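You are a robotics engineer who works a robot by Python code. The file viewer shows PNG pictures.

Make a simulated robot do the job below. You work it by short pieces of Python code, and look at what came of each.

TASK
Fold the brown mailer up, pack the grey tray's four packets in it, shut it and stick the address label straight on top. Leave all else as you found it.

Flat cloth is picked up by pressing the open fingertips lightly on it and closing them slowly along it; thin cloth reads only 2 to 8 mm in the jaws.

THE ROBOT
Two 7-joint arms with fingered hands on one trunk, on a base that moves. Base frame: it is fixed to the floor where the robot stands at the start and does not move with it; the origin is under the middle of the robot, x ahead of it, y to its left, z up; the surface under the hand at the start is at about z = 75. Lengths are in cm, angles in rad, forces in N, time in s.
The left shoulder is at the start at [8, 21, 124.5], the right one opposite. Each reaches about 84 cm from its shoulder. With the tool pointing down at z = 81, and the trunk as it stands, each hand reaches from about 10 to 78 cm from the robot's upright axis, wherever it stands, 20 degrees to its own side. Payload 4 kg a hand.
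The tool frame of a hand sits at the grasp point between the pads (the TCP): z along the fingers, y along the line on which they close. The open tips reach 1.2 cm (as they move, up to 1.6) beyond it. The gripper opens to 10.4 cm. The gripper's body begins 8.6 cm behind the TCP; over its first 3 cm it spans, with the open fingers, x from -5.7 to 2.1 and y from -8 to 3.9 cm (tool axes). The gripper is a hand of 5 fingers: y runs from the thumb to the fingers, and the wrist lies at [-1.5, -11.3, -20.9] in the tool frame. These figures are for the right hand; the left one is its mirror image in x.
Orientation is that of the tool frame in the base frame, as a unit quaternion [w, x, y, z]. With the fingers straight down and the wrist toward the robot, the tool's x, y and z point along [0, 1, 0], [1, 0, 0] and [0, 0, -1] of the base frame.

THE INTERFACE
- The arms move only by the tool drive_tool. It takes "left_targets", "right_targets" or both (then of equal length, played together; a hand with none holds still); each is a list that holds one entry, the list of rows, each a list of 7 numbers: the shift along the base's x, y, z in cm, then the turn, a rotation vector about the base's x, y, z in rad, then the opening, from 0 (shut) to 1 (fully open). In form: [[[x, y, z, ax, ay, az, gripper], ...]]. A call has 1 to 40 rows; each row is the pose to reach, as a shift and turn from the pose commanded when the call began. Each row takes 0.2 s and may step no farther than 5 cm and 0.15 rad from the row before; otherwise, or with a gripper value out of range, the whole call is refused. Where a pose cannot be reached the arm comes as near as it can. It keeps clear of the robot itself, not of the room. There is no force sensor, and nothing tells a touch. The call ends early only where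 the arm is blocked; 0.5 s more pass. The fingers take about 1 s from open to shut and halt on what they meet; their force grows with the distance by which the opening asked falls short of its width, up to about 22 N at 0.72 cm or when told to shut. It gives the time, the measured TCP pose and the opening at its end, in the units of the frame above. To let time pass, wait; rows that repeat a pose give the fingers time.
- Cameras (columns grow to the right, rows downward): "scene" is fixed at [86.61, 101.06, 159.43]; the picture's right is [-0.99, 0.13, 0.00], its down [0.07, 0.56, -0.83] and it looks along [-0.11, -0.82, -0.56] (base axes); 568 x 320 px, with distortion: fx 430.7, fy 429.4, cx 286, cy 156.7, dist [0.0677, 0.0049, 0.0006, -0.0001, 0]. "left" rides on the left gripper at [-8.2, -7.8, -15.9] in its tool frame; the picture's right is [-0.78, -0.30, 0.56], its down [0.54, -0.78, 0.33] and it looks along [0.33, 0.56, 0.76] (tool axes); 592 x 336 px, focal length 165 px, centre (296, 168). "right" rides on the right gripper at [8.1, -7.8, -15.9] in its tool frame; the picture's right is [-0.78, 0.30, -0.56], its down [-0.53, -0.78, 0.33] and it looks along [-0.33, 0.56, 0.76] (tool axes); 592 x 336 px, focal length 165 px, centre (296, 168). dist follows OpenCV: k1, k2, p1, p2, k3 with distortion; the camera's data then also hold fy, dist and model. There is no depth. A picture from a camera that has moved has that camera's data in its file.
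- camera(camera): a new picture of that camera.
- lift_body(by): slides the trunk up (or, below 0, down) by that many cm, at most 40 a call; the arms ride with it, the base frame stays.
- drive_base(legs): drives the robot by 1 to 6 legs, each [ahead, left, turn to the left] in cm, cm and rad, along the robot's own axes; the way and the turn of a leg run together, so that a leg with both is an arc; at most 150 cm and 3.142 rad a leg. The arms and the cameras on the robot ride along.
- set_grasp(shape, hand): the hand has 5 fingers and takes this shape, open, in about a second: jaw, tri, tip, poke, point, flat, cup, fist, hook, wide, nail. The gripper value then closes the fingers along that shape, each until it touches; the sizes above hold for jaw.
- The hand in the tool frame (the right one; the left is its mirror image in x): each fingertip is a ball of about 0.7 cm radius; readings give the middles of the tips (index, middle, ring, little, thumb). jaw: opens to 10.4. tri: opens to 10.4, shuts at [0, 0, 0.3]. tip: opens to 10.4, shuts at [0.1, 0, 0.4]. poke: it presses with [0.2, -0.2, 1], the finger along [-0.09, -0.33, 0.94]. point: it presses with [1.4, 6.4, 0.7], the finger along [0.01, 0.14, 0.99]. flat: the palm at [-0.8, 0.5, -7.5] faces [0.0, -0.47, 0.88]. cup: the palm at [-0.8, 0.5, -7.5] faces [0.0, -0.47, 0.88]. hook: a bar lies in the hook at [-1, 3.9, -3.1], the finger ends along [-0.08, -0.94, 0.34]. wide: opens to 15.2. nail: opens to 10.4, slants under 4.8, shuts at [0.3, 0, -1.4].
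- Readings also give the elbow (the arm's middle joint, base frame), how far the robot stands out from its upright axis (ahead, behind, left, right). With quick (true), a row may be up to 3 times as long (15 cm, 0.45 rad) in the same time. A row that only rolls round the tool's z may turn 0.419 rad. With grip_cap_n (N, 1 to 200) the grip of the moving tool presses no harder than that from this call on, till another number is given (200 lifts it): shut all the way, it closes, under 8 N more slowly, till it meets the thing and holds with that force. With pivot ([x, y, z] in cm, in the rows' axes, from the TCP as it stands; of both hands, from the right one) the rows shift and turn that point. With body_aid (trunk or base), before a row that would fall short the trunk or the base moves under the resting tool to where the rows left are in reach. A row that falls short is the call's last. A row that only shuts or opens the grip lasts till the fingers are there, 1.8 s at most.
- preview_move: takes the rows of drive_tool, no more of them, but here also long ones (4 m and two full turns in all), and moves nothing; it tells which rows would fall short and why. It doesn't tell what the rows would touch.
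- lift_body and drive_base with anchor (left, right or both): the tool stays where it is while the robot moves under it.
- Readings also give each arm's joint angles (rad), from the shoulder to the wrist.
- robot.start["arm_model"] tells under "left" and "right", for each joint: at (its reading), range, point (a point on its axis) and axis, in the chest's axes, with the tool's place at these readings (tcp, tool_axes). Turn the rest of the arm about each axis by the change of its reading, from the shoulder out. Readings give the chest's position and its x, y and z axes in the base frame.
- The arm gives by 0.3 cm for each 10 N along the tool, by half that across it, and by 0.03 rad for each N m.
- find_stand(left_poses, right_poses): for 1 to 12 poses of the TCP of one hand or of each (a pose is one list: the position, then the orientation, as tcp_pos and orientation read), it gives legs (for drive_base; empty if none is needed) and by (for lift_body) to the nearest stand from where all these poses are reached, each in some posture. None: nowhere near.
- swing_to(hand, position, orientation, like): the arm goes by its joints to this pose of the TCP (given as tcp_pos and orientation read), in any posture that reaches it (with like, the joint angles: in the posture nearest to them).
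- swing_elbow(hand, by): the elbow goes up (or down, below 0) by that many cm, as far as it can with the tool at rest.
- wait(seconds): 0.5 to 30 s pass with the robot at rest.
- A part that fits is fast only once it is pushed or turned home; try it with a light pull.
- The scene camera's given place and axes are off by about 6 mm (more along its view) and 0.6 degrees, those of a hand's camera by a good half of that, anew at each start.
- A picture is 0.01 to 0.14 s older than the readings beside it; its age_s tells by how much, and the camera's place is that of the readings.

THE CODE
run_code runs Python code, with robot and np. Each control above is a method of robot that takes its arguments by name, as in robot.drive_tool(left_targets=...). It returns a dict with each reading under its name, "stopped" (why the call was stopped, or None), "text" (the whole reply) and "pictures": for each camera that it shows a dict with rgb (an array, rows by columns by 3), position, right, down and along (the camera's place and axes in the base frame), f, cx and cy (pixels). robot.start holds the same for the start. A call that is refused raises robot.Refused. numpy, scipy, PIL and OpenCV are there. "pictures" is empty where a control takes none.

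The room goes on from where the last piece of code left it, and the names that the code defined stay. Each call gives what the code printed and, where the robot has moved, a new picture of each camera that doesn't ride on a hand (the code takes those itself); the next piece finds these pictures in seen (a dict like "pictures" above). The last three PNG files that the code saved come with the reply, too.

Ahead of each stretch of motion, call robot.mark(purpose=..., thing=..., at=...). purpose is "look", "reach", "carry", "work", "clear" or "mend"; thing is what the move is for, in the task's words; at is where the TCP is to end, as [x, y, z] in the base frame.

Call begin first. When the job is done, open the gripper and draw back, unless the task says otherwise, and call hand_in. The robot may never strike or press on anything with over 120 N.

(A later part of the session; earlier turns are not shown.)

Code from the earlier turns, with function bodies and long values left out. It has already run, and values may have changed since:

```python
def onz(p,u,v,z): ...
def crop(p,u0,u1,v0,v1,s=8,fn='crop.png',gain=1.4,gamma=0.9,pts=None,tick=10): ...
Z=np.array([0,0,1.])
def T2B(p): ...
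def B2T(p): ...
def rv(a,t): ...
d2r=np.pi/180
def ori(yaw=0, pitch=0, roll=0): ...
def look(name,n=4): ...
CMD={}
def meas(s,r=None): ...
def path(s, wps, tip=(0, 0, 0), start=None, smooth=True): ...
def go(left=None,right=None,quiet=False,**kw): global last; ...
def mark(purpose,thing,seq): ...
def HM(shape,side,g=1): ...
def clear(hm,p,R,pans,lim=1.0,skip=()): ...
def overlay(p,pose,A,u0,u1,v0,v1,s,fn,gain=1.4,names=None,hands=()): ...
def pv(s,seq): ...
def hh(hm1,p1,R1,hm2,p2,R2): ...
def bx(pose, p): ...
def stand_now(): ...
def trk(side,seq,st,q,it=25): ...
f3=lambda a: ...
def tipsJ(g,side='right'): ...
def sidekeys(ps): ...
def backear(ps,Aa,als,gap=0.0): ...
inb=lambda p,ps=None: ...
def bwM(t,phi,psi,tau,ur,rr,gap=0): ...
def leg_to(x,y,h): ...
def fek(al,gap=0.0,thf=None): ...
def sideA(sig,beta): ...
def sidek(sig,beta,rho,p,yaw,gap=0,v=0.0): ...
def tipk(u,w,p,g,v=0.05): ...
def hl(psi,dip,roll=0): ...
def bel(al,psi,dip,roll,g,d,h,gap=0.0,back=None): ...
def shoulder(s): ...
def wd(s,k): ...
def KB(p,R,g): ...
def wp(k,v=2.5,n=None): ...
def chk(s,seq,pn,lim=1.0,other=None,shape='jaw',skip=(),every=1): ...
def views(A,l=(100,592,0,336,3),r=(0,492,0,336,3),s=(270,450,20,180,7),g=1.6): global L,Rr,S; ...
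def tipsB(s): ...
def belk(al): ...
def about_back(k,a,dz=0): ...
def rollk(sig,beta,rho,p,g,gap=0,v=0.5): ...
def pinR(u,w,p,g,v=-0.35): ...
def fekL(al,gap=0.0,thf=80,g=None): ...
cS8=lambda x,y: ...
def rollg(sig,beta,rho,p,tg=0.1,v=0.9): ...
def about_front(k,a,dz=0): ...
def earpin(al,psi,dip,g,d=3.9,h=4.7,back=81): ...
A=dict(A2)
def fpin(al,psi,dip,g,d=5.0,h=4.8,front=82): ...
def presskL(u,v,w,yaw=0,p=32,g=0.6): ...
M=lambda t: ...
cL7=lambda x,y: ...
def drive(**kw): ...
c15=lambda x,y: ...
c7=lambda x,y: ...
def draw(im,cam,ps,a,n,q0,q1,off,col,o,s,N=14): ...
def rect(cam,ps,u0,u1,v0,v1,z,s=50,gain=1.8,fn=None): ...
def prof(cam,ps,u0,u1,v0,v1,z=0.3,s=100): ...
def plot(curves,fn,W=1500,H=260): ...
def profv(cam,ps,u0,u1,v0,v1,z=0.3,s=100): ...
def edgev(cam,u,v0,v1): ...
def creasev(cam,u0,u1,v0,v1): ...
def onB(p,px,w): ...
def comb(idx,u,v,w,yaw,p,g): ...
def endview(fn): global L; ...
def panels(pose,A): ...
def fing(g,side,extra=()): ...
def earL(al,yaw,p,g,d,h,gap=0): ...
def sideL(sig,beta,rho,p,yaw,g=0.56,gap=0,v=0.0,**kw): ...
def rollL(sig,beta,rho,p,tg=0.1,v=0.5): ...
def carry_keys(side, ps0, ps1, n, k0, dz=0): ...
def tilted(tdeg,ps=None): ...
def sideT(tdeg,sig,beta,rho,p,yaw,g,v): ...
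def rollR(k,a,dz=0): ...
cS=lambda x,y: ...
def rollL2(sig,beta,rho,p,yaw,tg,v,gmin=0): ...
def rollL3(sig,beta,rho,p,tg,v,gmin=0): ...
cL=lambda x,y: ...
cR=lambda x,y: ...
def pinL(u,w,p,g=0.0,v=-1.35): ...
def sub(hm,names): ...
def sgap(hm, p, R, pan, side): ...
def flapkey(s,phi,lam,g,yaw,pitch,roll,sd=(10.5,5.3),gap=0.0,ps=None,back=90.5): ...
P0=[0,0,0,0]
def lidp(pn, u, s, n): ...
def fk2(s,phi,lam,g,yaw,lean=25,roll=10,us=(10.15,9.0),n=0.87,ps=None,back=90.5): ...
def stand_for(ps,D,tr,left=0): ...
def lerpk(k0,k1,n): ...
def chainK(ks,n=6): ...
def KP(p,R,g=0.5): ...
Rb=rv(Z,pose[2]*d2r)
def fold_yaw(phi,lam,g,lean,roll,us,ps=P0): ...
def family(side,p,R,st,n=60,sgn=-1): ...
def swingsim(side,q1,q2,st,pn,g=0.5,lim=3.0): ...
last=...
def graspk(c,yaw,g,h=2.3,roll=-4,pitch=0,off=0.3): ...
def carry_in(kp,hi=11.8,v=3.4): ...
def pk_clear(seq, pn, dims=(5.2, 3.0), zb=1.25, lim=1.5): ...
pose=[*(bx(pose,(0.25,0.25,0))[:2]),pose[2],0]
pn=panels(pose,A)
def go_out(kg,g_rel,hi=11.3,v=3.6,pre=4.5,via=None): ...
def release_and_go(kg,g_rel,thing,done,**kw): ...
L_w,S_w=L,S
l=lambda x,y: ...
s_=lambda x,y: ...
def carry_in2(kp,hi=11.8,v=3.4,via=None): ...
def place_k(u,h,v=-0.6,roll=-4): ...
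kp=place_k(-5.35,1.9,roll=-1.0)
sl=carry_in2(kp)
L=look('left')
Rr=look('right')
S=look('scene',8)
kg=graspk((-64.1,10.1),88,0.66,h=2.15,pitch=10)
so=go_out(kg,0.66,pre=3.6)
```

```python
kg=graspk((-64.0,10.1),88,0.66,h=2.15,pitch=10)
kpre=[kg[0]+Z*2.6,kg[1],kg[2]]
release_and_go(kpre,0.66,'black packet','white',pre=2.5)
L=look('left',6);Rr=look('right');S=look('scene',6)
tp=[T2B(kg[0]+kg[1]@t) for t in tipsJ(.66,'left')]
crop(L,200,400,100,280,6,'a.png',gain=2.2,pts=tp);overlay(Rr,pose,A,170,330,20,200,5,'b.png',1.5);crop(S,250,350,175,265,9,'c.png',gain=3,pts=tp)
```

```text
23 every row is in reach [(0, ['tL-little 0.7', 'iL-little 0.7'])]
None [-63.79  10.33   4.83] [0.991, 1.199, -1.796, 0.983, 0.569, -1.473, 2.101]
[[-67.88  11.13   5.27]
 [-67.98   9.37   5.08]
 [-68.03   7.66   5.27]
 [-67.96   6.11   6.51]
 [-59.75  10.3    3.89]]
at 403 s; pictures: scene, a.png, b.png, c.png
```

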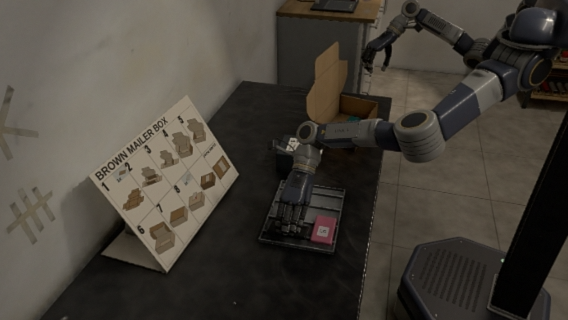

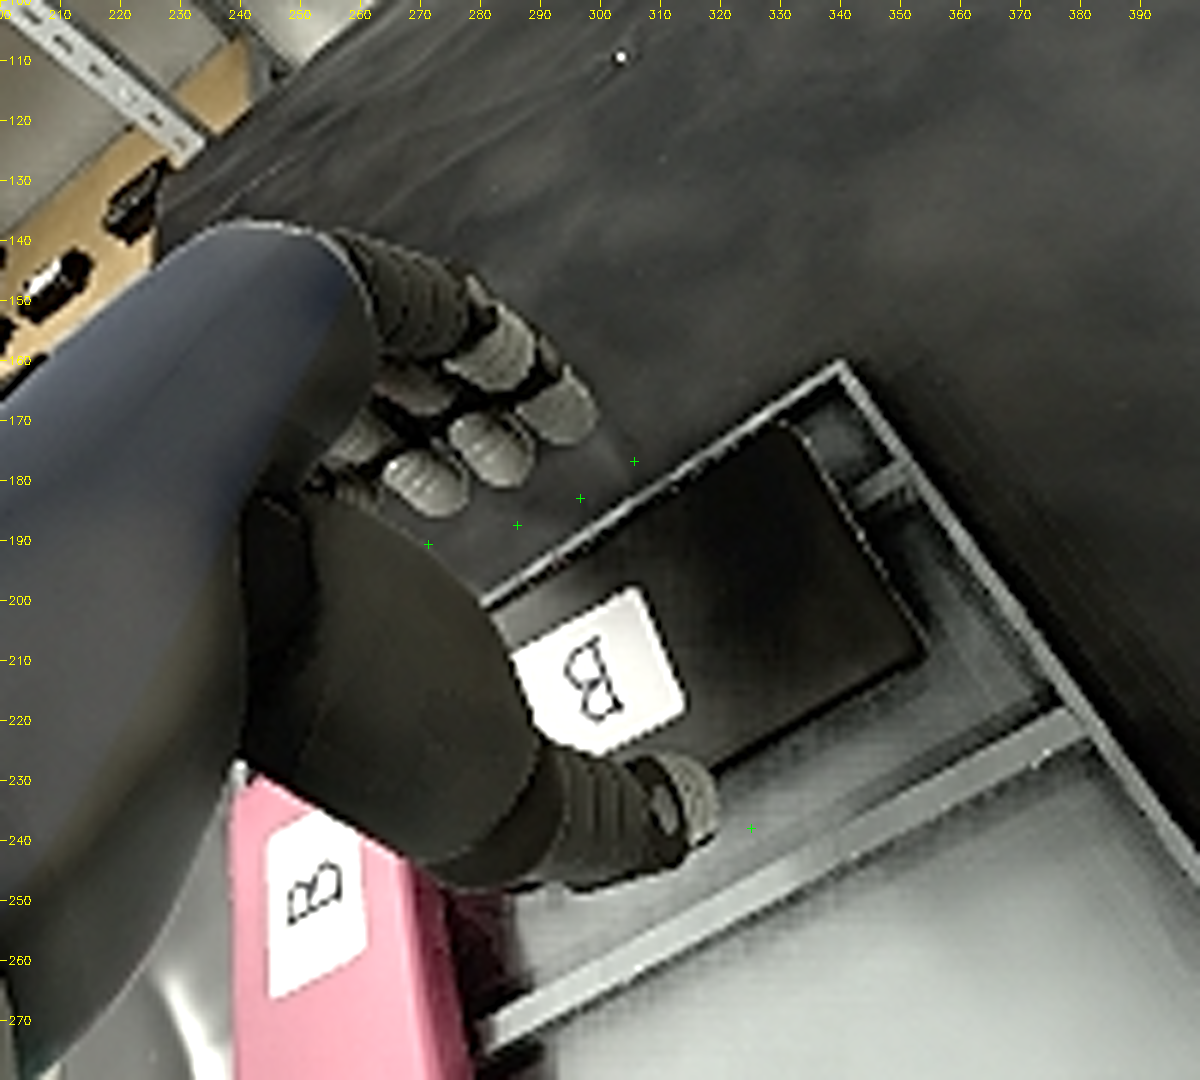

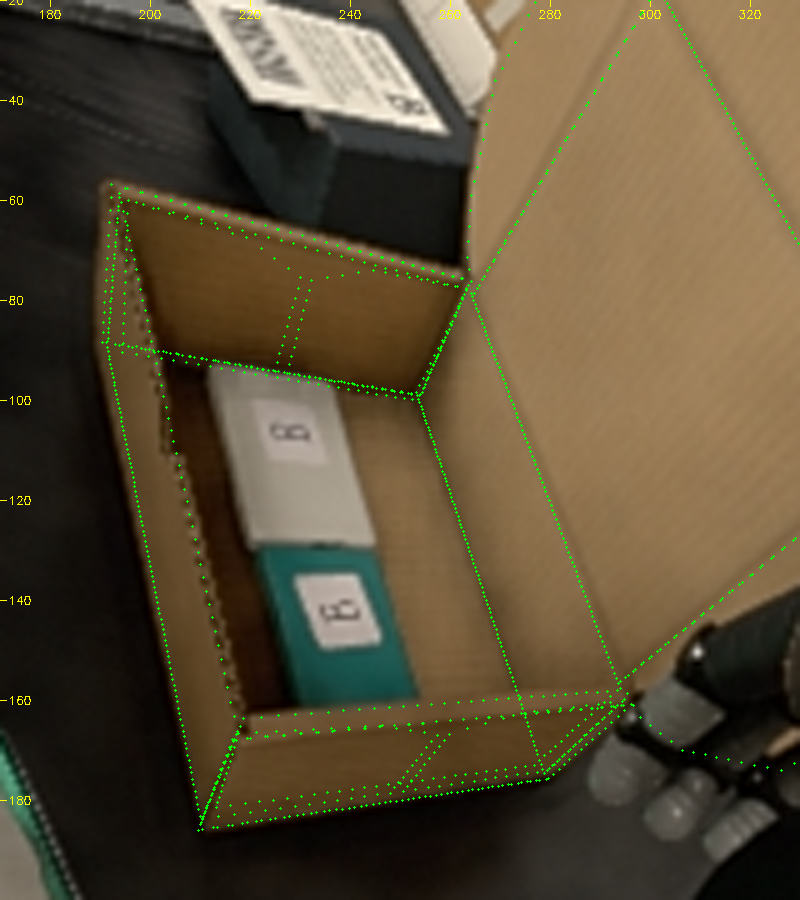

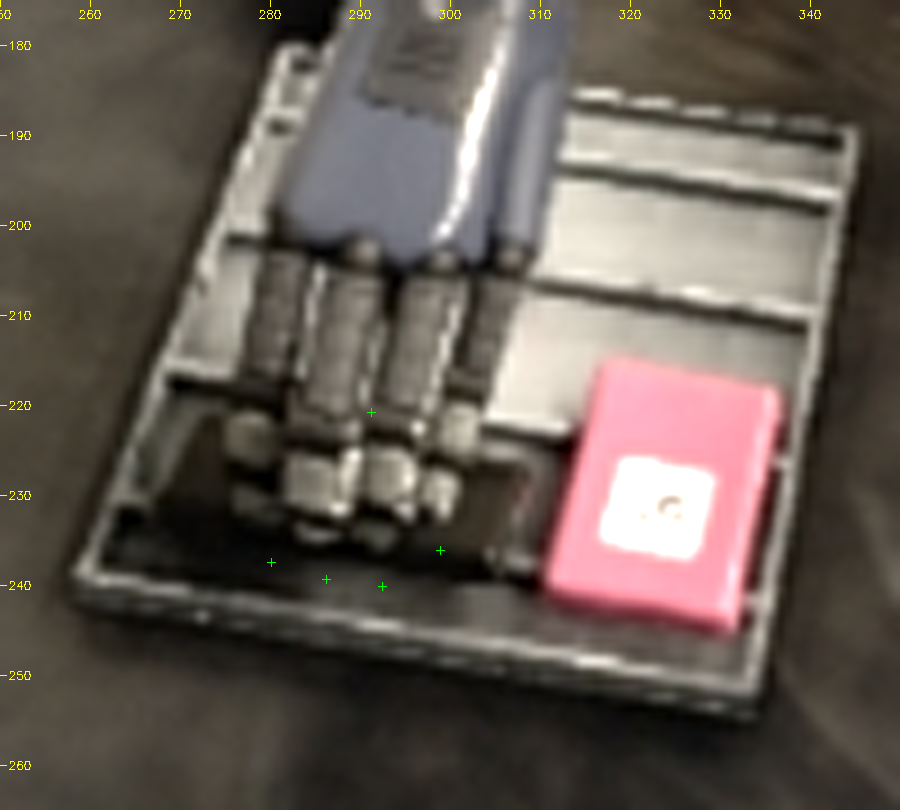

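```python
print(B2T(onz(L,330,230,76.0)).round(2),B2T(onz(L,330,242.5,76.1)).round(2),B2T(onz(L,312,182.5,77.7)).round(2))
kg[0]=kg[0]+[-0.25,0,0]
sl=path('left',[wp(kg,1.1)]);print(len(sl))
go(sl+[[kg[0],kg[1],0.0]],None,grip_cap_n=10,quiet=True)
p,R=meas('left');print(last['stopped'],last['left_gripper_width'],p.round(2));print((p+np.array(last['left_fingertips'])@R.T).round(2))
L=look('left',6);crop(L,200,400,100,280,5,'a.png',gain=2.2)
print('far end in the hand',[(R.T@(B2T(onz(L,*q))-p)).round(2) for q in ((325,161,77.7),(351,200,76.75))])
```

```text
[-60.51  11.1    1.  ] [-59.24  10.59   1.1 ] [-66.53  11.75   2.7 ]
3
None 5.39 [-64.12  10.41   2.22]
[[-67.58  11.19   2.47]
 [-67.49   9.46   2.36]
 [-67.2    7.68   2.55]
 [-67.08   6.27   3.64]
 [-60.52  10.28   1.29]]
far end in the hand [array([-4.56,  2.55,  0.27]), array([-5.02, -2.87,  0.32])]
at 405 s; pictures: scene, a.png
```

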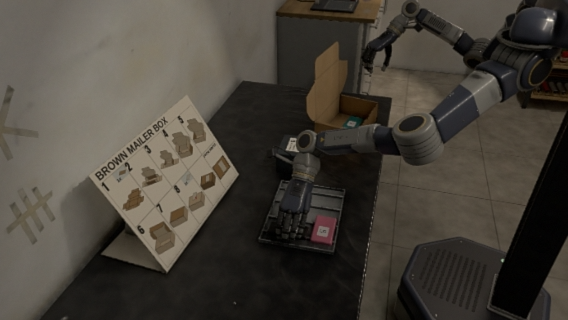

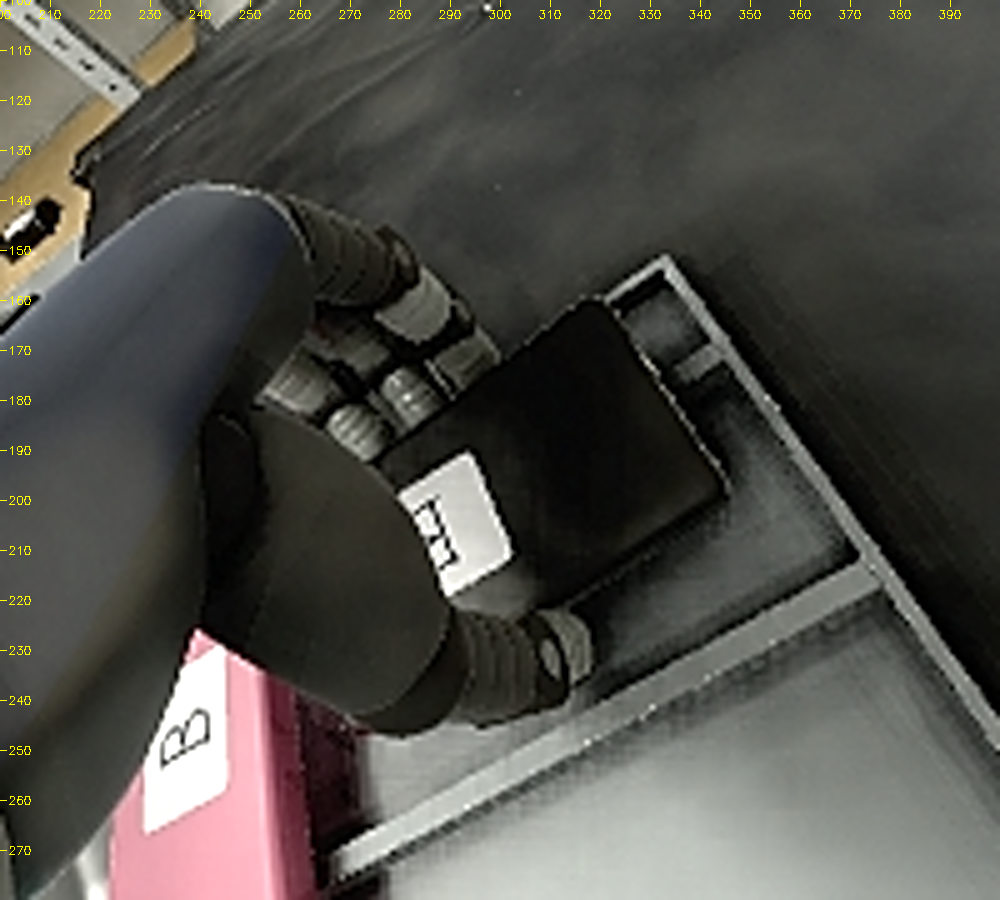

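```python
print('far end in the hand',[(R.T@(B2T(onz(L,*q))-p)).round(2) for q in ((320,158,77.7),(346,198,76.75))])
kp=place_k(5.75,3.0,v=-0.75,roll=-4)
sl=carry_in2(kp);print(len(sl),pv('left',sl))
print([(i,c) for i,k in enumerate(sl) for c in [clear(HM('jaw','left',.55),k[0],k[1],pn,1.0)] if c]);print(pk_clear(sl,pn,dims=(4.6,2.6),lim=1.0))
print(min(float(hh(HM('jaw','left',.6),k[0],k[1],HM('jaw','right',.4),*CMD['right'][:2]).split()[-1]) for k in sl))
mark('carry','black packet',sl)
go(sl,None,quiet=True);print(last['stopped'],inb(meas('left')[0]).round(2),last['left_gripper_width'])
L=look('left');Rr=look('right');S=look('scene',8)
overlay(L,pose,A,150,450,60,336,3.5,'a.png',2.2);overlay(Rr,pose,A,170,330,20,200,5,'b.png',1.8);crop(S,250,350,175,265,10,'c.png',gain=1.8)
```

```text
far end in the hand [array([-4.17,  3.38,  0.39]), array([-4.67, -2.44,  0.37])]
27 every row is in reach
[]
[(22, ['tR-pk 0.9', 'iR-pk 0.9']), (23, ['iR-pk 0.9']), (24, ['iR-pk 0.9']), (25, ['iR-pk 0.9']), (26, ['iR-pk 0.9'])]
6.1
None [ 5.67 -0.73  2.97] 5.13
at 411 s; pictures: scene, a.png, b.png, c.png
```

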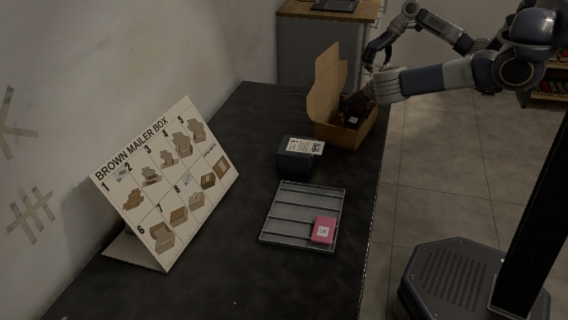

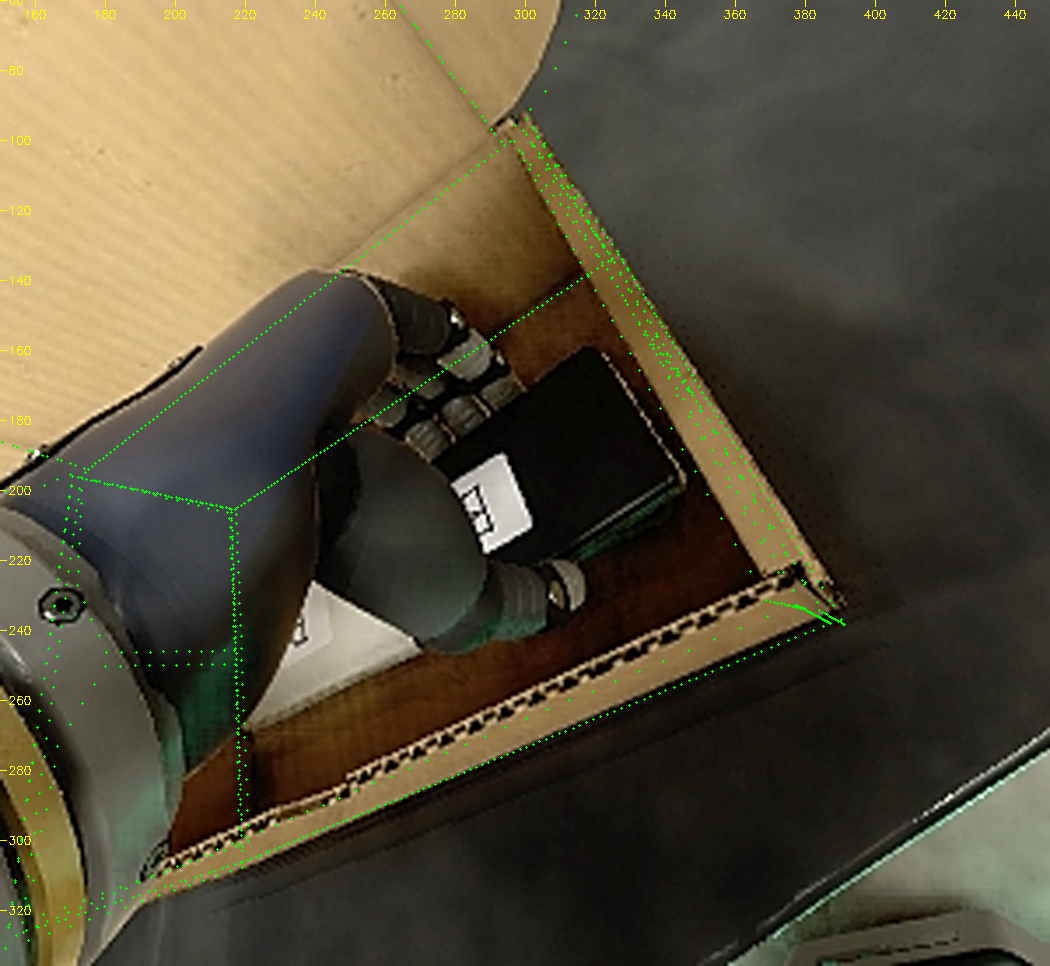

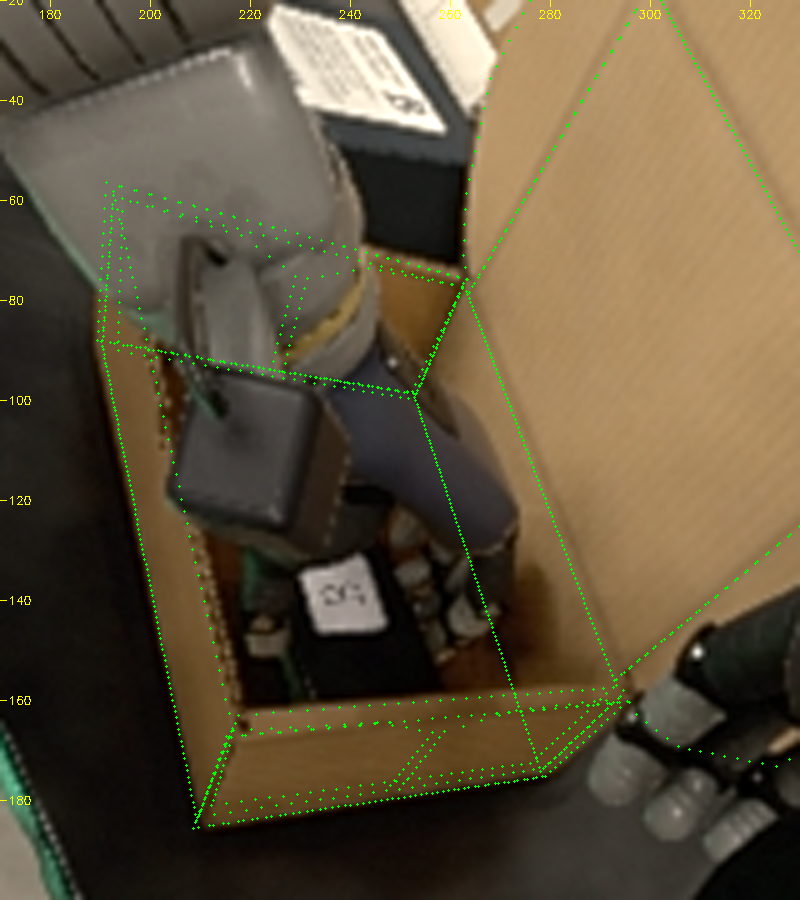

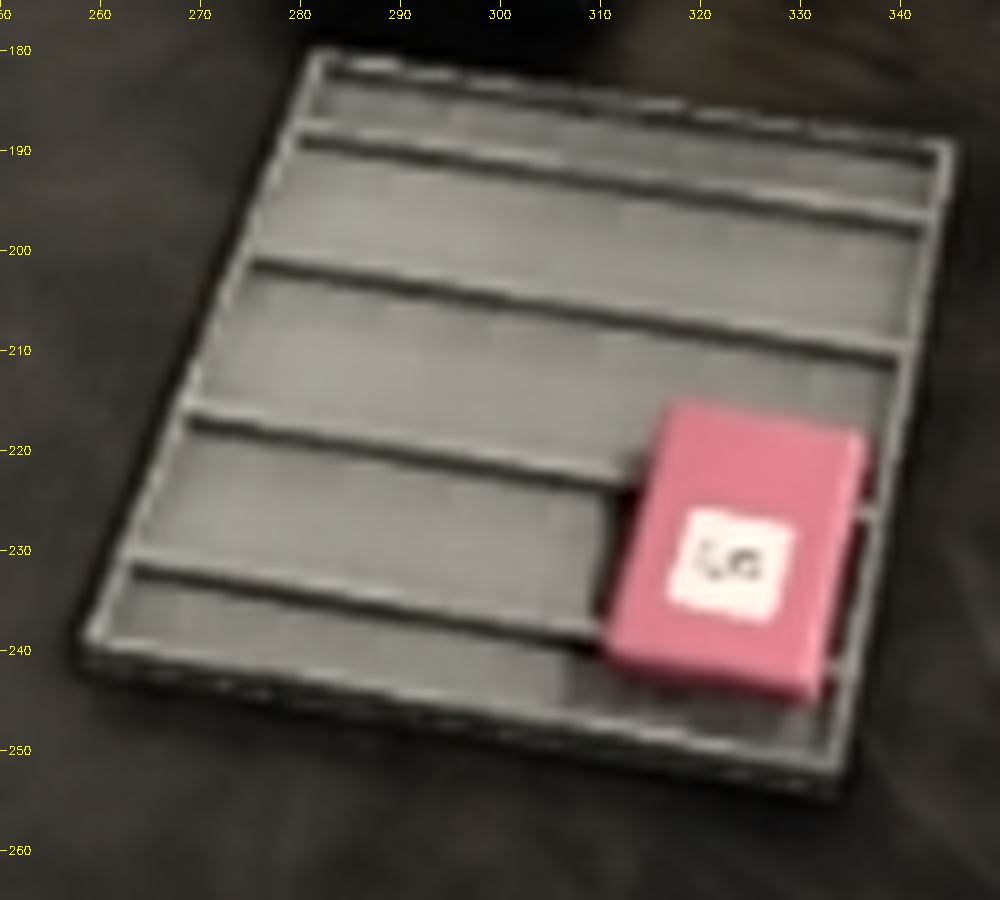

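```python
kg=graspk((-61.7,0.75),2.5,0.73,h=2.38)
release_and_go(kg,0.64,'pink packet','black')
L=look('left',4);crop(L,200,400,100,280,4,'a.png',gain=1.5)
Rr=look('right');overlay(Rr,pose,A,170,330,20,200,5,'b.png',1.8)
```

```text
24 every row is in reach []
None [-61.55   0.76   2.43] [1.564, 1.496, -2.316, 1.445, 1.171, -0.195, 0.621]
[[-61.17   5.21   2.01]
 [-62.76   5.21   1.99]
 [-64.5    5.14   2.26]
 [-66.14   5.1    3.57]
 [-61.33  -3.86   2.22]]
at 418 s; pictures: scene, a.png, b.png
```

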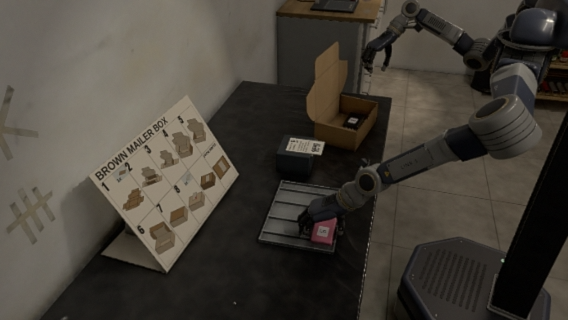

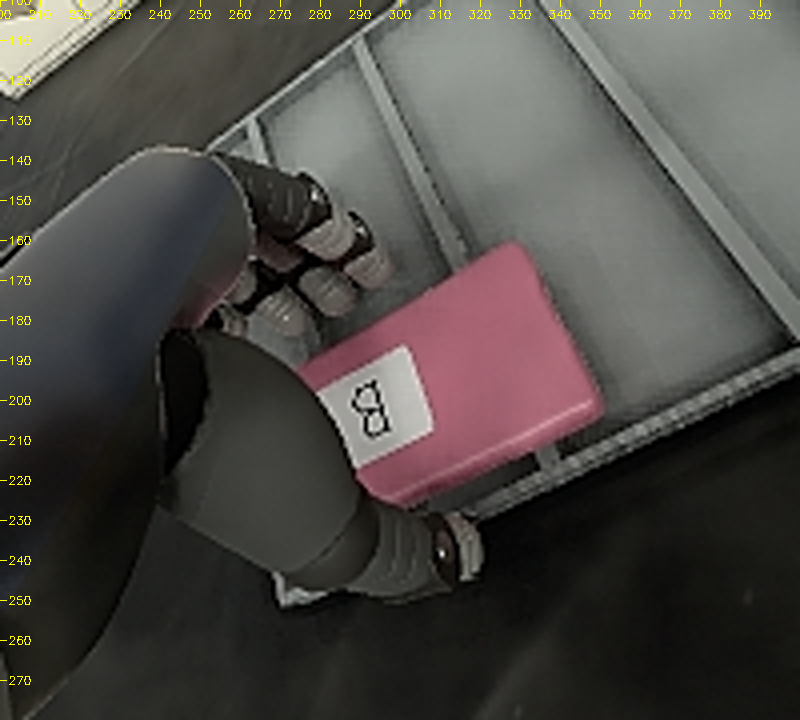

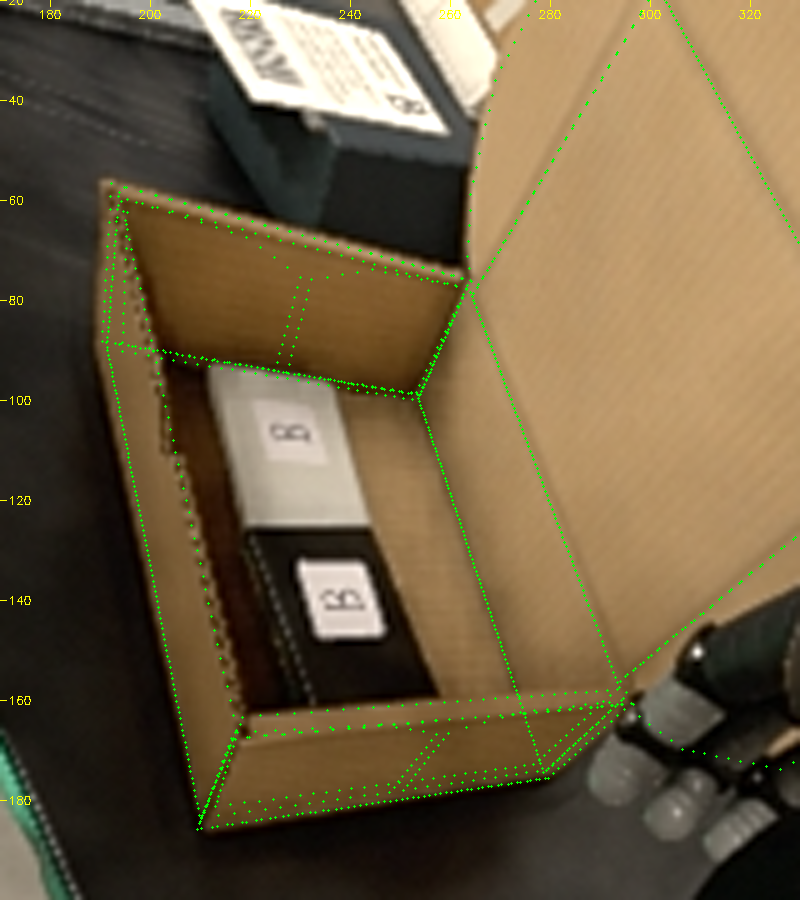

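```python
k2=[kg[0]-Z*0.1,kg[1],0.0]
go([k2],None,grip_cap_n=10,quiet=True)
p,R=meas('left');print(last['stopped'],last['left_gripper_width'],p.round(2));print((p+np.array(last['left_fingertips'])@R.T).round(2))
L=look('left',4);crop(L,200,400,100,280,4,'a.png',gain=1.5)
print('black left edge',onB(Rr,(219.5,125.5),2.92),onB(Rr,(244,125.5),2.92),'white left edge',onB(Rr,(212,93),1.62),onB(Rr,(236,96),1.62))
print('right end in the hand',[(R.T@(B2T(onz(L,*q,77.35))-p)).round(2) for q in ((329,160),(350.5,199))])
```

```text
None 6.47 [-61.5    0.89   2.34]
[[-61.04   4.73   2.03]
 [-62.68   4.62   1.94]
 [-64.38   4.6    2.15]
 [-66.05   4.56   3.27]
 [-61.28  -3.24   2.06]]
black left edge [ 0.17 -4.24  2.92] [-0.24  1.08  2.92] white left edge [-10.16  -3.76   1.62] [-10.5    1.91   1.62]
right end in the hand [array([-4.99,  2.24,  0.32]), array([-5.  , -2.91,  0.34])]
at 419 s; pictures: scene, a.png
```

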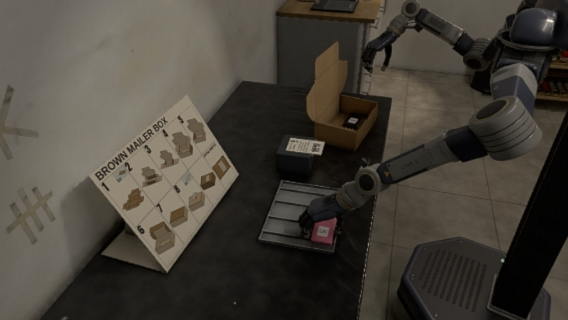

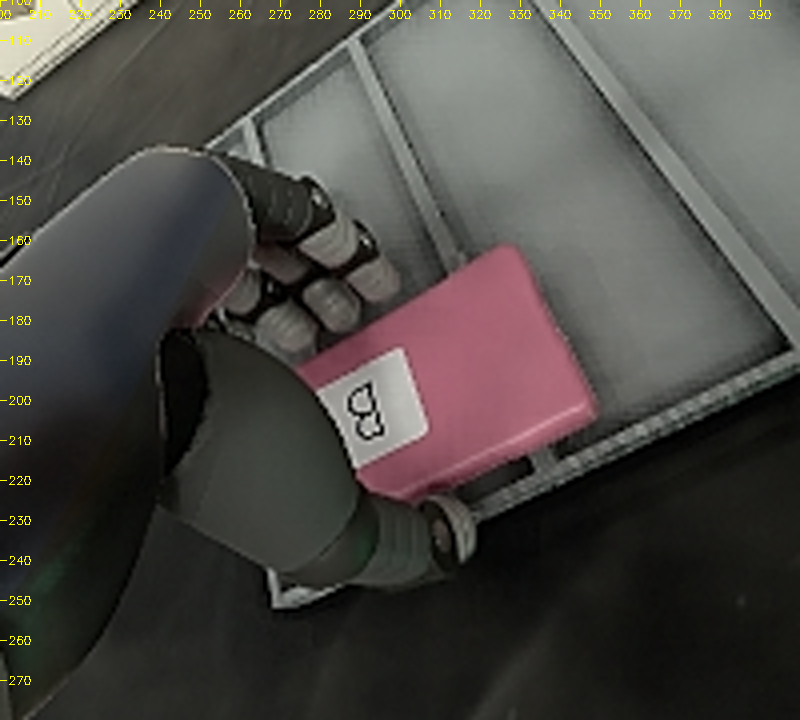

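```python
go([k2,k2,k2],None,grip_cap_n=10,quiet=True)
p,R=meas('left');print(last['stopped'],last['clock'],last['left_gripper_width'],p.round(2));print((p+np.array(last['left_fingertips'])@R.T).round(2))
L=look('left',4);crop(L,200,400,100,280,4,'a.png',gain=1.5)
```

```text
None 420.3 4.94 [-61.5    0.9    2.35]
[[-60.93   3.99   2.01]
 [-62.65   3.84   1.87]
 [-64.42   3.73   2.09]
 [-65.93   3.45   3.27]
 [-61.33  -2.64   2.11]]
at 420 s; pictures: scene, a.png
```

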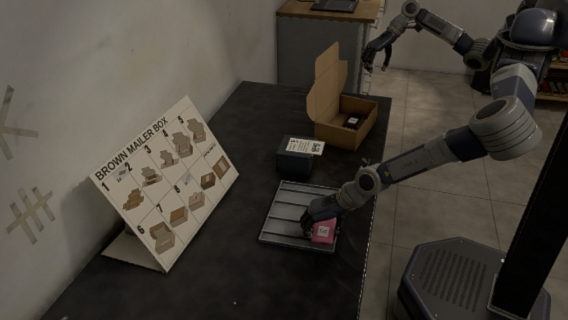

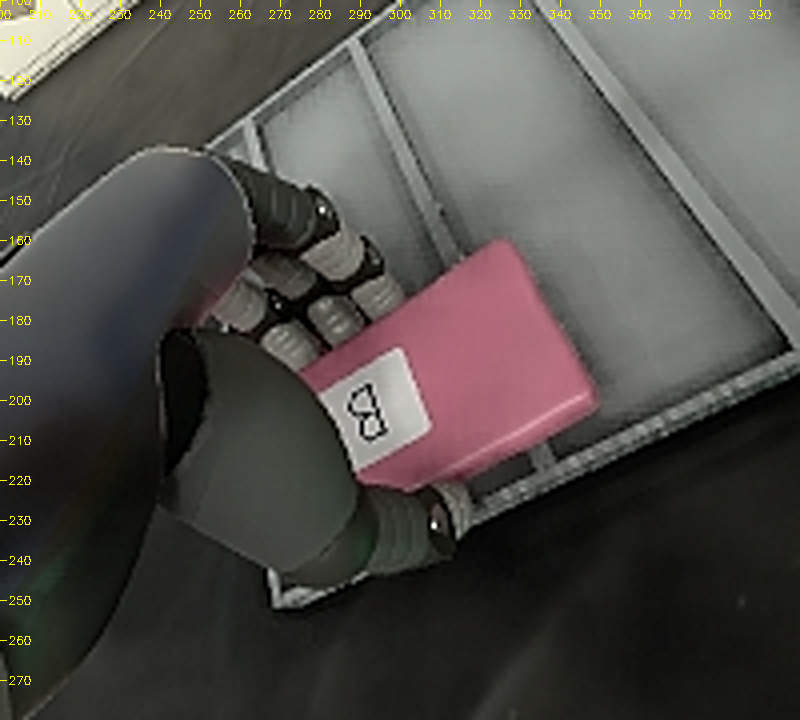

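```python
kp=place_k(-5.4,3.05,v=-0.7,roll=-2)
sl=carry_in2(kp);print(len(sl),pv('left',sl))
print([(i,c) for i,k in enumerate(sl) for c in [clear(HM('jaw','left',.55),k[0],k[1],pn,0.6)] if c]);print(pk_clear(sl,pn,dims=(4.6,2.6),lim=0.6))
mark('carry','pink packet',sl)
go(sl,None,quiet=True);print(last['stopped'],inb(meas('left')[0]).round(2),last['left_gripper_width'],last['left_joint angles'])
L=look('left');Rr=look('right');S=look('scene',8)
overlay(L,pose,A,150,450,60,336,3.5,'a.png',2.2);overlay(Rr,pose,A,170,330,20,200,5,'b.png',1.8);overlay(S,pose,A,270,420,20,170,7,'c.png',1.8)
```

```text
22 every row is in reach
[(20, ['tL-little 0.5', 'iL-little 0.5']), (21, ['tL-little 0.4', 'iL-little 0.4'])]
[]
None [-5.51 -0.72  3.03] 4.87 [0.347, 1.161, -1.841, 1.337, 0.527, -1.021, 1.459]
at 426 s; pictures: scene, a.png, b.png, c.png
```

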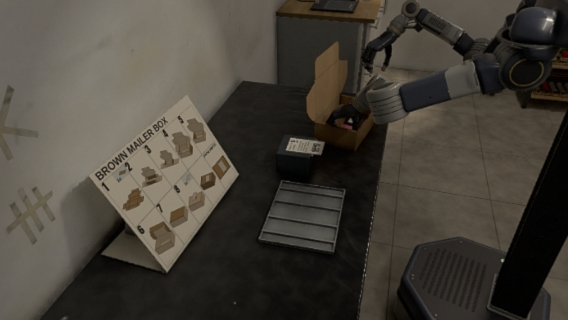

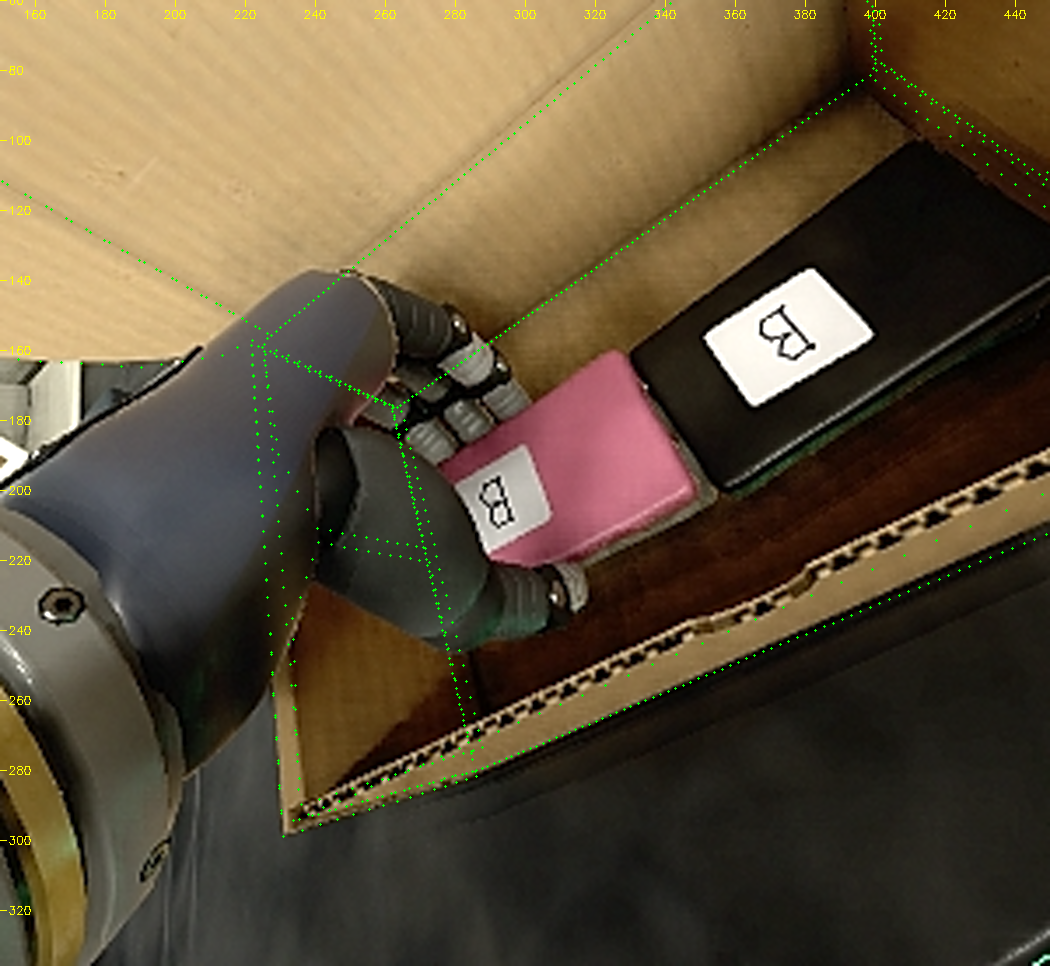

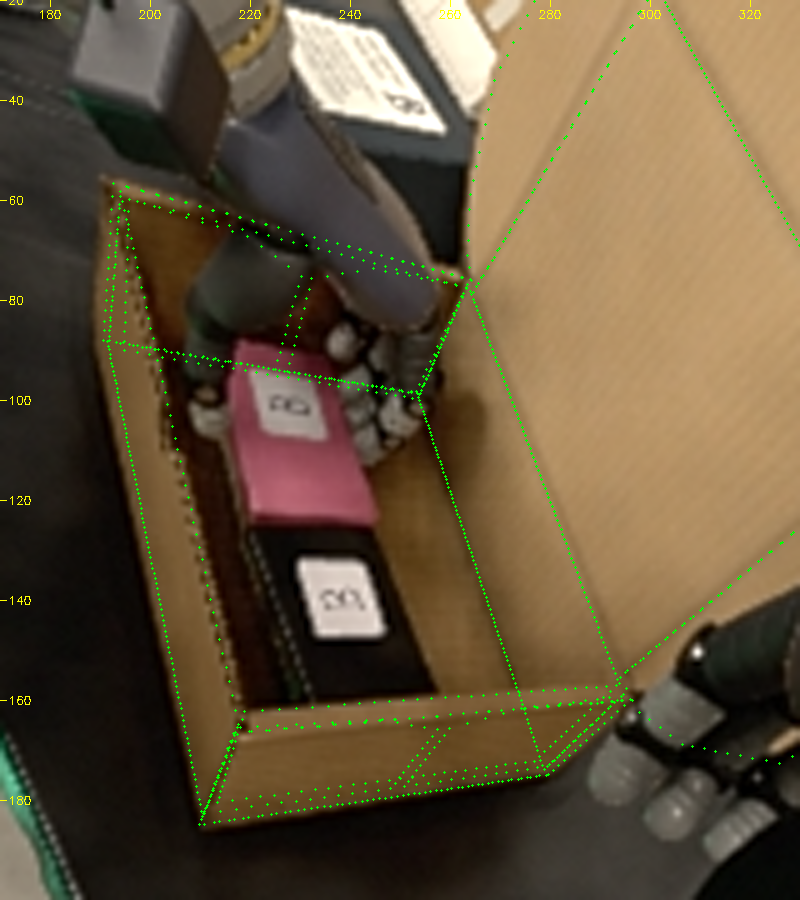

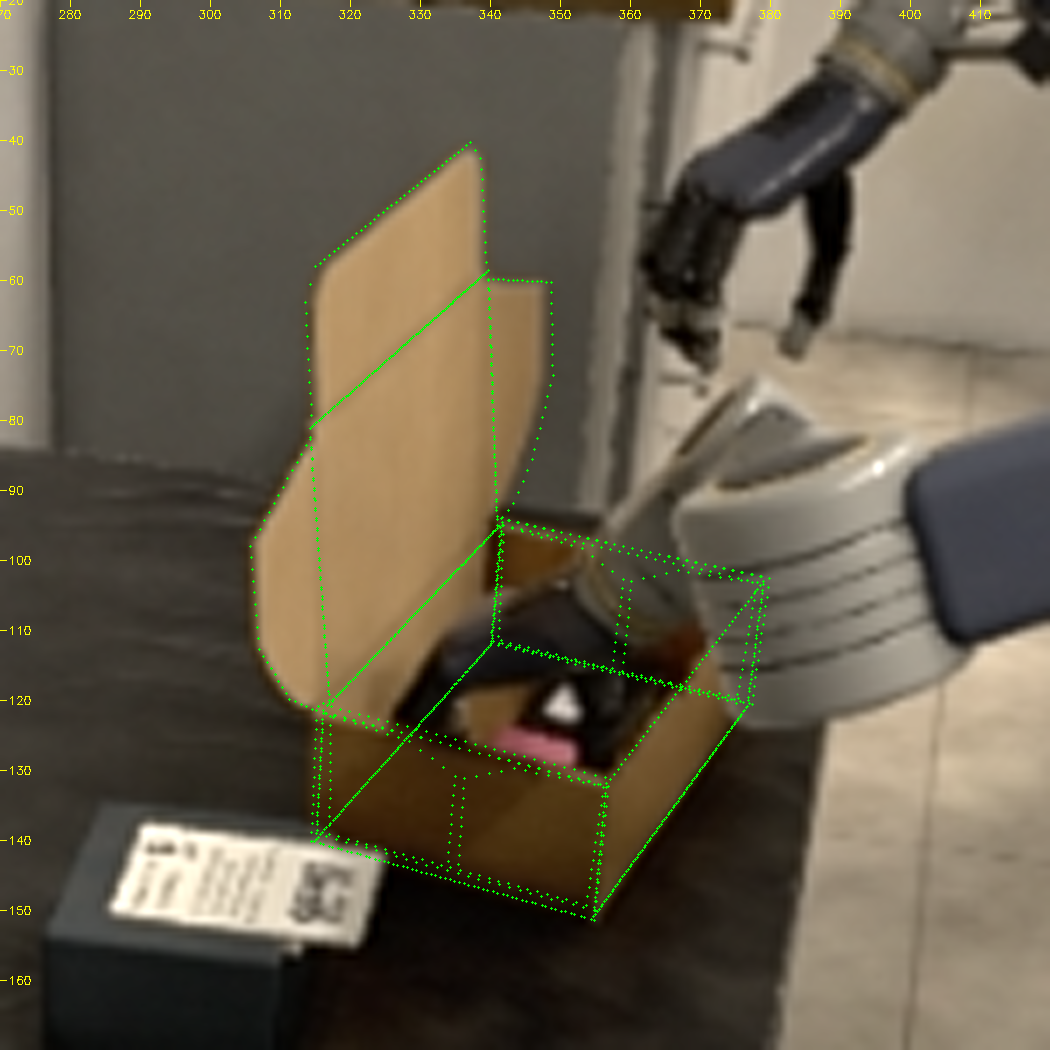

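```python
A.update(lid=-6.5,dR=2,dL=0,front=92);pn=panels(pose,A)
GF=0.3
for lean,roll in ((22,17),(26,18)):
  print('lean',lean,'roll',roll)
  for phi in (0,20,40,60,80,92,100):
    us=(10.2-1.9*phi/100,11.8)
    y,k,pn_=fold_yaw(phi,-6,GF,lean,roll,us);hm=HM('jaw','right',GF);kl,_=fk2('left',phi,-6,GF,y,lean,roll,us,ps=P0)
    gaps=[round(float(sgap(sub(hm,[f]),k[0],k[1],pn_['dR'],-1)[0]),1) for f in ('index','middle','ring','little')]
    print(phi,'yaw %.0f'%y,k[0].round(1),sgap(fing(GF,'right'),k[0],k[1],pn_['dR'],-1)[2],gaps,clear(sub(hm,['thumb','palm','wrist','cam']),k[0],k[1],pn_,1.0),hh(hm,k[0],k[1],HM('jaw','left',GF),kl[0],kl[1]))
  for lam in (20,45,55,60):
    k,pn_=fk2('right',100,lam,GF,y,lean,roll,us,ps=P0);print('  lam',lam,k[0].round(1),clear(hm,k[0],k[1],pn_,2.5,skip=('lid','tuck','dR')))
  st=stand_now()
  for s in ('left','right'):
    fl=[fk2(s,0,-6,GF,-38,lean,roll,(10.2,11.8))[0],fk2(s,100,-6,GF,y,lean,roll,us)[0],fk2(s,100,56,GF,y,lean,roll,us)[0]]
    r=trk(s,chainK([CMD[s]]+fl,8),st,np.array(last[s+'_joint angles']));print(s,r[:3],r[3].round(2))
```

```text
lean 22 roll 17
0 yaw -34 [11.5  9.9 19.8] [16.6 26.9] [2.5, 1.7, 1.0, -0.0] ['lid-thumb 0.1', 'tuck-thumb 0.6', 'dR-thumb 0.4'] cam/cam 9.4
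20 yaw -52 [11.7  9.4 19.5] [16.4 26.2] [2.3, 1.5, 0.8, -0.0] ['lid-thumb 0.0', 'tuck-thumb 0.5', 'dR-thumb 0.6'] cam/cam 9.5
40 yaw -68 [11.6  8.9 19.3] [16.3 25.8] [1.9, 1.1, 0.5, -0.0] ['lid-thumb 0.0', 'tuck-thumb 0.4', 'dR-thumb 0.6'] cam/cam 10.9
60 yaw -84 [11.3  8.3 19.1] [16.5 25.7] [1.4, 0.7, 0.3, -0.0] ['lid-thumb 0.1', 'tuck-thumb 0.3', 'dR-thumb 0.7'] wrist/wrist 8.8
80 yaw -101 [10.9  7.6 19. ] [17.  25.8] [0.9, 0.3, -0.0, -0.0] ['lid-thumb 0.1', 'tuck-thumb 0.2', 'dR-thumb 0.7'] wrist/wrist 7.4
92 yaw -111 [10.6  7.2 19. ] [15.6 24.9] [0.8, 0.2, -0.0, 0.1] ['lid-thumb 0.1', 'tuck-thumb 0.1', 'dR-thumb 0.6'] wrist/wrist 7.3
100 yaw -119 [10.3  6.9 19. ] [16.1 25. ] [0.7, 0.2, -0.0, 0.2] ['lid-thumb 0.1', 'tuck-thumb 0.1', 'dR-thumb 0.6'] wrist/wrist 7.6
  lam 20 [10.3  2.1 17.6] []
  lam 45 [10.3 -1.5 14.4] ['front-little 2.2', 'eFR-little 2.2', 'sR-little 1.9', 'tR-little 1.9', 'iR-little 1.9']
  lam 55 [10.3 -2.5 12.7] ['front-little 0.0', 'eFR-little -0.1', 'sR-little -0.5', 'tR-little -0.5', 'iR-little -0.4']
  lam 60 [10.3 -2.9 11.8] ['front-little -0.1', 'eFR-little -0.7', 'sR-little -0.8', 'tR-ring -0.8', 'iR-little -0.7']
left (np.float64(0.0), np.float64(0.11), 23) [-1.24  0.11  0.76  1.71 -0.77 -1.07  2.76]
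right (np.float64(0.0), np.float64(0.22), 30) [-0.55  0.03  0.17  1.76 -0.58 -0.97  2.61]
lean 26 roll 18
0 yaw -36 [11.6  9.8 19.7] [16.5 26.4] [2.5, 1.7, 1.0, -0.0] ['lid-thumb 0.1', 'tuck-thumb 0.7', 'dR-thumb 0.4'] cam/cam 12.2
20 yaw -54 [11.6  9.4 19.4] [16.3 25.7] [2.3, 1.5, 0.8, -0.0] ['lid-thumb 0.1', 'tuck-thumb 0.5', 'dR-thumb 0.5'] cam/cam 12.3
40 yaw -70 [11.5  8.9 19.2] [16.2 25.4] [1.8, 1.1, 0.5, -0.1] ['lid-thumb 0.1', 'tuck-thumb 0.4', 'dR-thumb 0.5'] cam/cam 13.8
60 yaw -84 [11.3  8.3 19. ] [16.4 25.3] [1.3, 0.6, 0.2, -0.0] ['lid-thumb 0.0', 'tuck-thumb 0.3', 'dR-thumb 0.5'] wrist/wrist 11.9
80 yaw -100 [10.9  7.7 18.9] [15.  24.5] [0.8, 0.3, -0.0, 0.1] ['lid-thumb 0.1', 'tuck-thumb 0.2', 'dR-thumb 0.5'] wrist/wrist 10.6
92 yaw -110 [10.6  7.3 18.8] [15.5 24.6] [0.6, 0.2, -0.0, 0.2] ['lid-thumb 0.1', 'tuck-thumb 0.2', 'dR-thumb 0.4'] wrist/wrist 10.4
100 yaw -118 [10.3  7.  18.8] [15.9 24.7] [0.6, 0.1, -0.0, 0.3] ['lid-thumb 0.1', 'tuck-thumb 0.1', 'dR-thumb 0.4'] wrist/wrist 10.7
  lam 20 [10.3  2.2 17.5] []
  lam 45 [10.3 -1.3 14.3] ['front-little 2.2', 'eFR-little 2.1', 'sR-little 1.7', 'tR-little 1.7', 'iR-little 1.7']
  lam 55 [10.3 -2.3 12.7] ['front-little 0.4', 'eFR-little -0.1', 'sR-little -0.6', 'tR-little -0.6', 'iR-little -0.5']
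  lam 60 [10.3 -2.7 11.8] ['front-little 0.3', 'eFR-little -0.8', 'sR-little -0.7', 'tR-ring -0.7', 'iR-little -0.8']
left (np.float64(0.0), np.float64(0.17), 23) [-0.96  0.05  0.48  1.73 -0.69 -0.99  2.73]
right (np.float64(0.0), np.float64(0.28), 31) [-0.27  0.   -0.07  1.76 -0.49 -0.87  2.51]
at 426 s; pictures: none, as the robot has not moved
```

```python
st=stand_now()
for lean,roll,ue,g in ((30,16,7.8,.3),(30,16,7.2,.3),(36,14,7.5,.3),(30,16,8.0,.2),(36,14,7.8,.22)):
    us=(ue,12.2)
    y,k,pn_=fold_yaw(98,-6,g,lean,roll,us);hm=HM('jaw','right',g);kl,_=fk2('left',98,-6,g,y,lean,roll,us,ps=P0)
    gaps=[round(float(sgap(sub(hm,[f]),k[0],k[1],pn_['dR'],-1)[0]),1) for f in ('index','middle','ring','little')]
    print(lean,roll,ue,g,'yaw %.0f'%y,k[0].round(1),sgap(fing(g,'right'),k[0],k[1],pn_['dR'],-1)[2],gaps,clear(sub(hm,['thumb','palm','wrist','cam']),k[0],k[1],pn_,1.0),hh(hm,k[0],k[1],HM('jaw','left',g),kl[0],kl[1]))
    for lam in (50,55):
        k,pn_=fk2('right',98,lam,g,y,lean,roll,us,ps=P0);print('  lam',lam,k[0].round(1),clear(hm,k[0],k[1],pn_,1.5,skip=('lid','tuck','dR')))
    for s in ('left','right'):
        fl=[fk2(s,0,-6,g,-38,lean,roll,(10.2,11.8))[0],fk2(s,100,-6,g,y,lean,roll,us)[0],fk2(s,100,52,g,y,lean,roll,us)[0]]
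        r=trk(s,chainK([CMD[s]]+fl,8),st,np.array(last[s+'_joint angles']));print('  ',s,r[:3],r[3].round(2))
```

```text
30 16 7.8 0.3 yaw -70 [ 9.9  8.9 19.4] [10.6 25.3] [1.0, -0.0, 0.8, 2.2] ['lid-thumb 0.0', 'tuck-thumb 0.2'] cam/cam 13.3
  lam 50 [ 9.9 -1.2 15.4] []
  lam 55 [ 9.9 -1.9 14.6] []
   left (np.float64(0.0), np.float64(0.54), 22) [ 0.49 -0.07 -0.9   1.68 -1.2  -0.58  2.43]
   right (np.float64(0.0), np.float64(0.58), 34) [ 0.95 -0.18 -1.07  1.7  -0.79 -0.27  1.9 ]
30 16 7.2 0.3 yaw -64 [ 9.2  9.1 19.5] [10.2 25.5] [1.4, -0.0, 0.2, 1.7] ['lid-thumb 0.0', 'tuck-thumb 0.3'] cam/cam 11.0
  lam 50 [ 9.2 -1.2 15.7] []
  lam 55 [ 9.2 -1.8 14.9] []
   left (np.float64(0.0), np.float64(0.53), 22) [ 0.56 -0.09 -0.96  1.65 -1.36 -0.52  2.48]
   right (np.float64(0.0), np.float64(0.62), 35) [ 1.05 -0.23 -1.12  1.68 -0.87 -0.15  1.84]
36 14 7.5 0.3 yaw -64 [ 9.4  9.1 19.2] [10.2 25. ] [1.4, -0.0, 0.2, 1.8] ['lid-thumb 0.1', 'tuck-thumb 0.2'] thumb/thumb 13.6
  lam 50 [ 9.4 -1.  15.5] []
  lam 55 [ 9.4 -1.6 14.8] []
   left (np.float64(0.0), np.float64(0.63), 23) [ 0.87 -0.16 -1.1   1.68 -1.   -0.3   2.08]
   right (np.float64(0.0), np.float64(0.66), 36) [ 0.88 -0.14 -0.95  1.69 -0.09 -0.19  1.19]
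30 16 8.0 0.2 yaw -54 [ 9.4  9.1 19.8] [10.2 26.1] [1.3, -0.0, 0.2, 1.9] ['lid-thumb 0.0', 'tuck-thumb 0.5'] cam/cam 10.7
  lam 50 [ 9.4 -1.5 15.9] []
  lam 55 [ 9.4 -2.1 15. ] []
   left (np.float64(0.0), np.float64(0.37), 23) [ 0.56 -0.13 -0.88  1.63 -1.7  -0.37  2.63]
   right (np.float64(0.0), np.float64(0.67), 35) [ 1.02 -0.24 -1.03  1.64 -0.57  0.04  1.39]
36 14 7.8 0.22 yaw -46 [ 9.1  9.4 19.7] [10.5 25.3] [2.0, 0.7, -0.0, 1.6] ['lid-thumb 0.0', 'tuck-thumb 0.4'] cam/cam 14.1
  lam 50 [ 9.1 -1.2 16. ] []
  lam 55 [ 9.1 -1.9 15.2] []
   left (np.float64(0.0), np.float64(0.76), 23) [ 1.08 -0.29 -1.11  1.62 -0.81  0.1   1.52]
   right (np.float64(30.1), np.float64(0.0), 36) [ 1.87  0.3  -2.57  1.73  0.75  0.13  0.38]
at 426 s; pictures: none, as the robot has not moved
```

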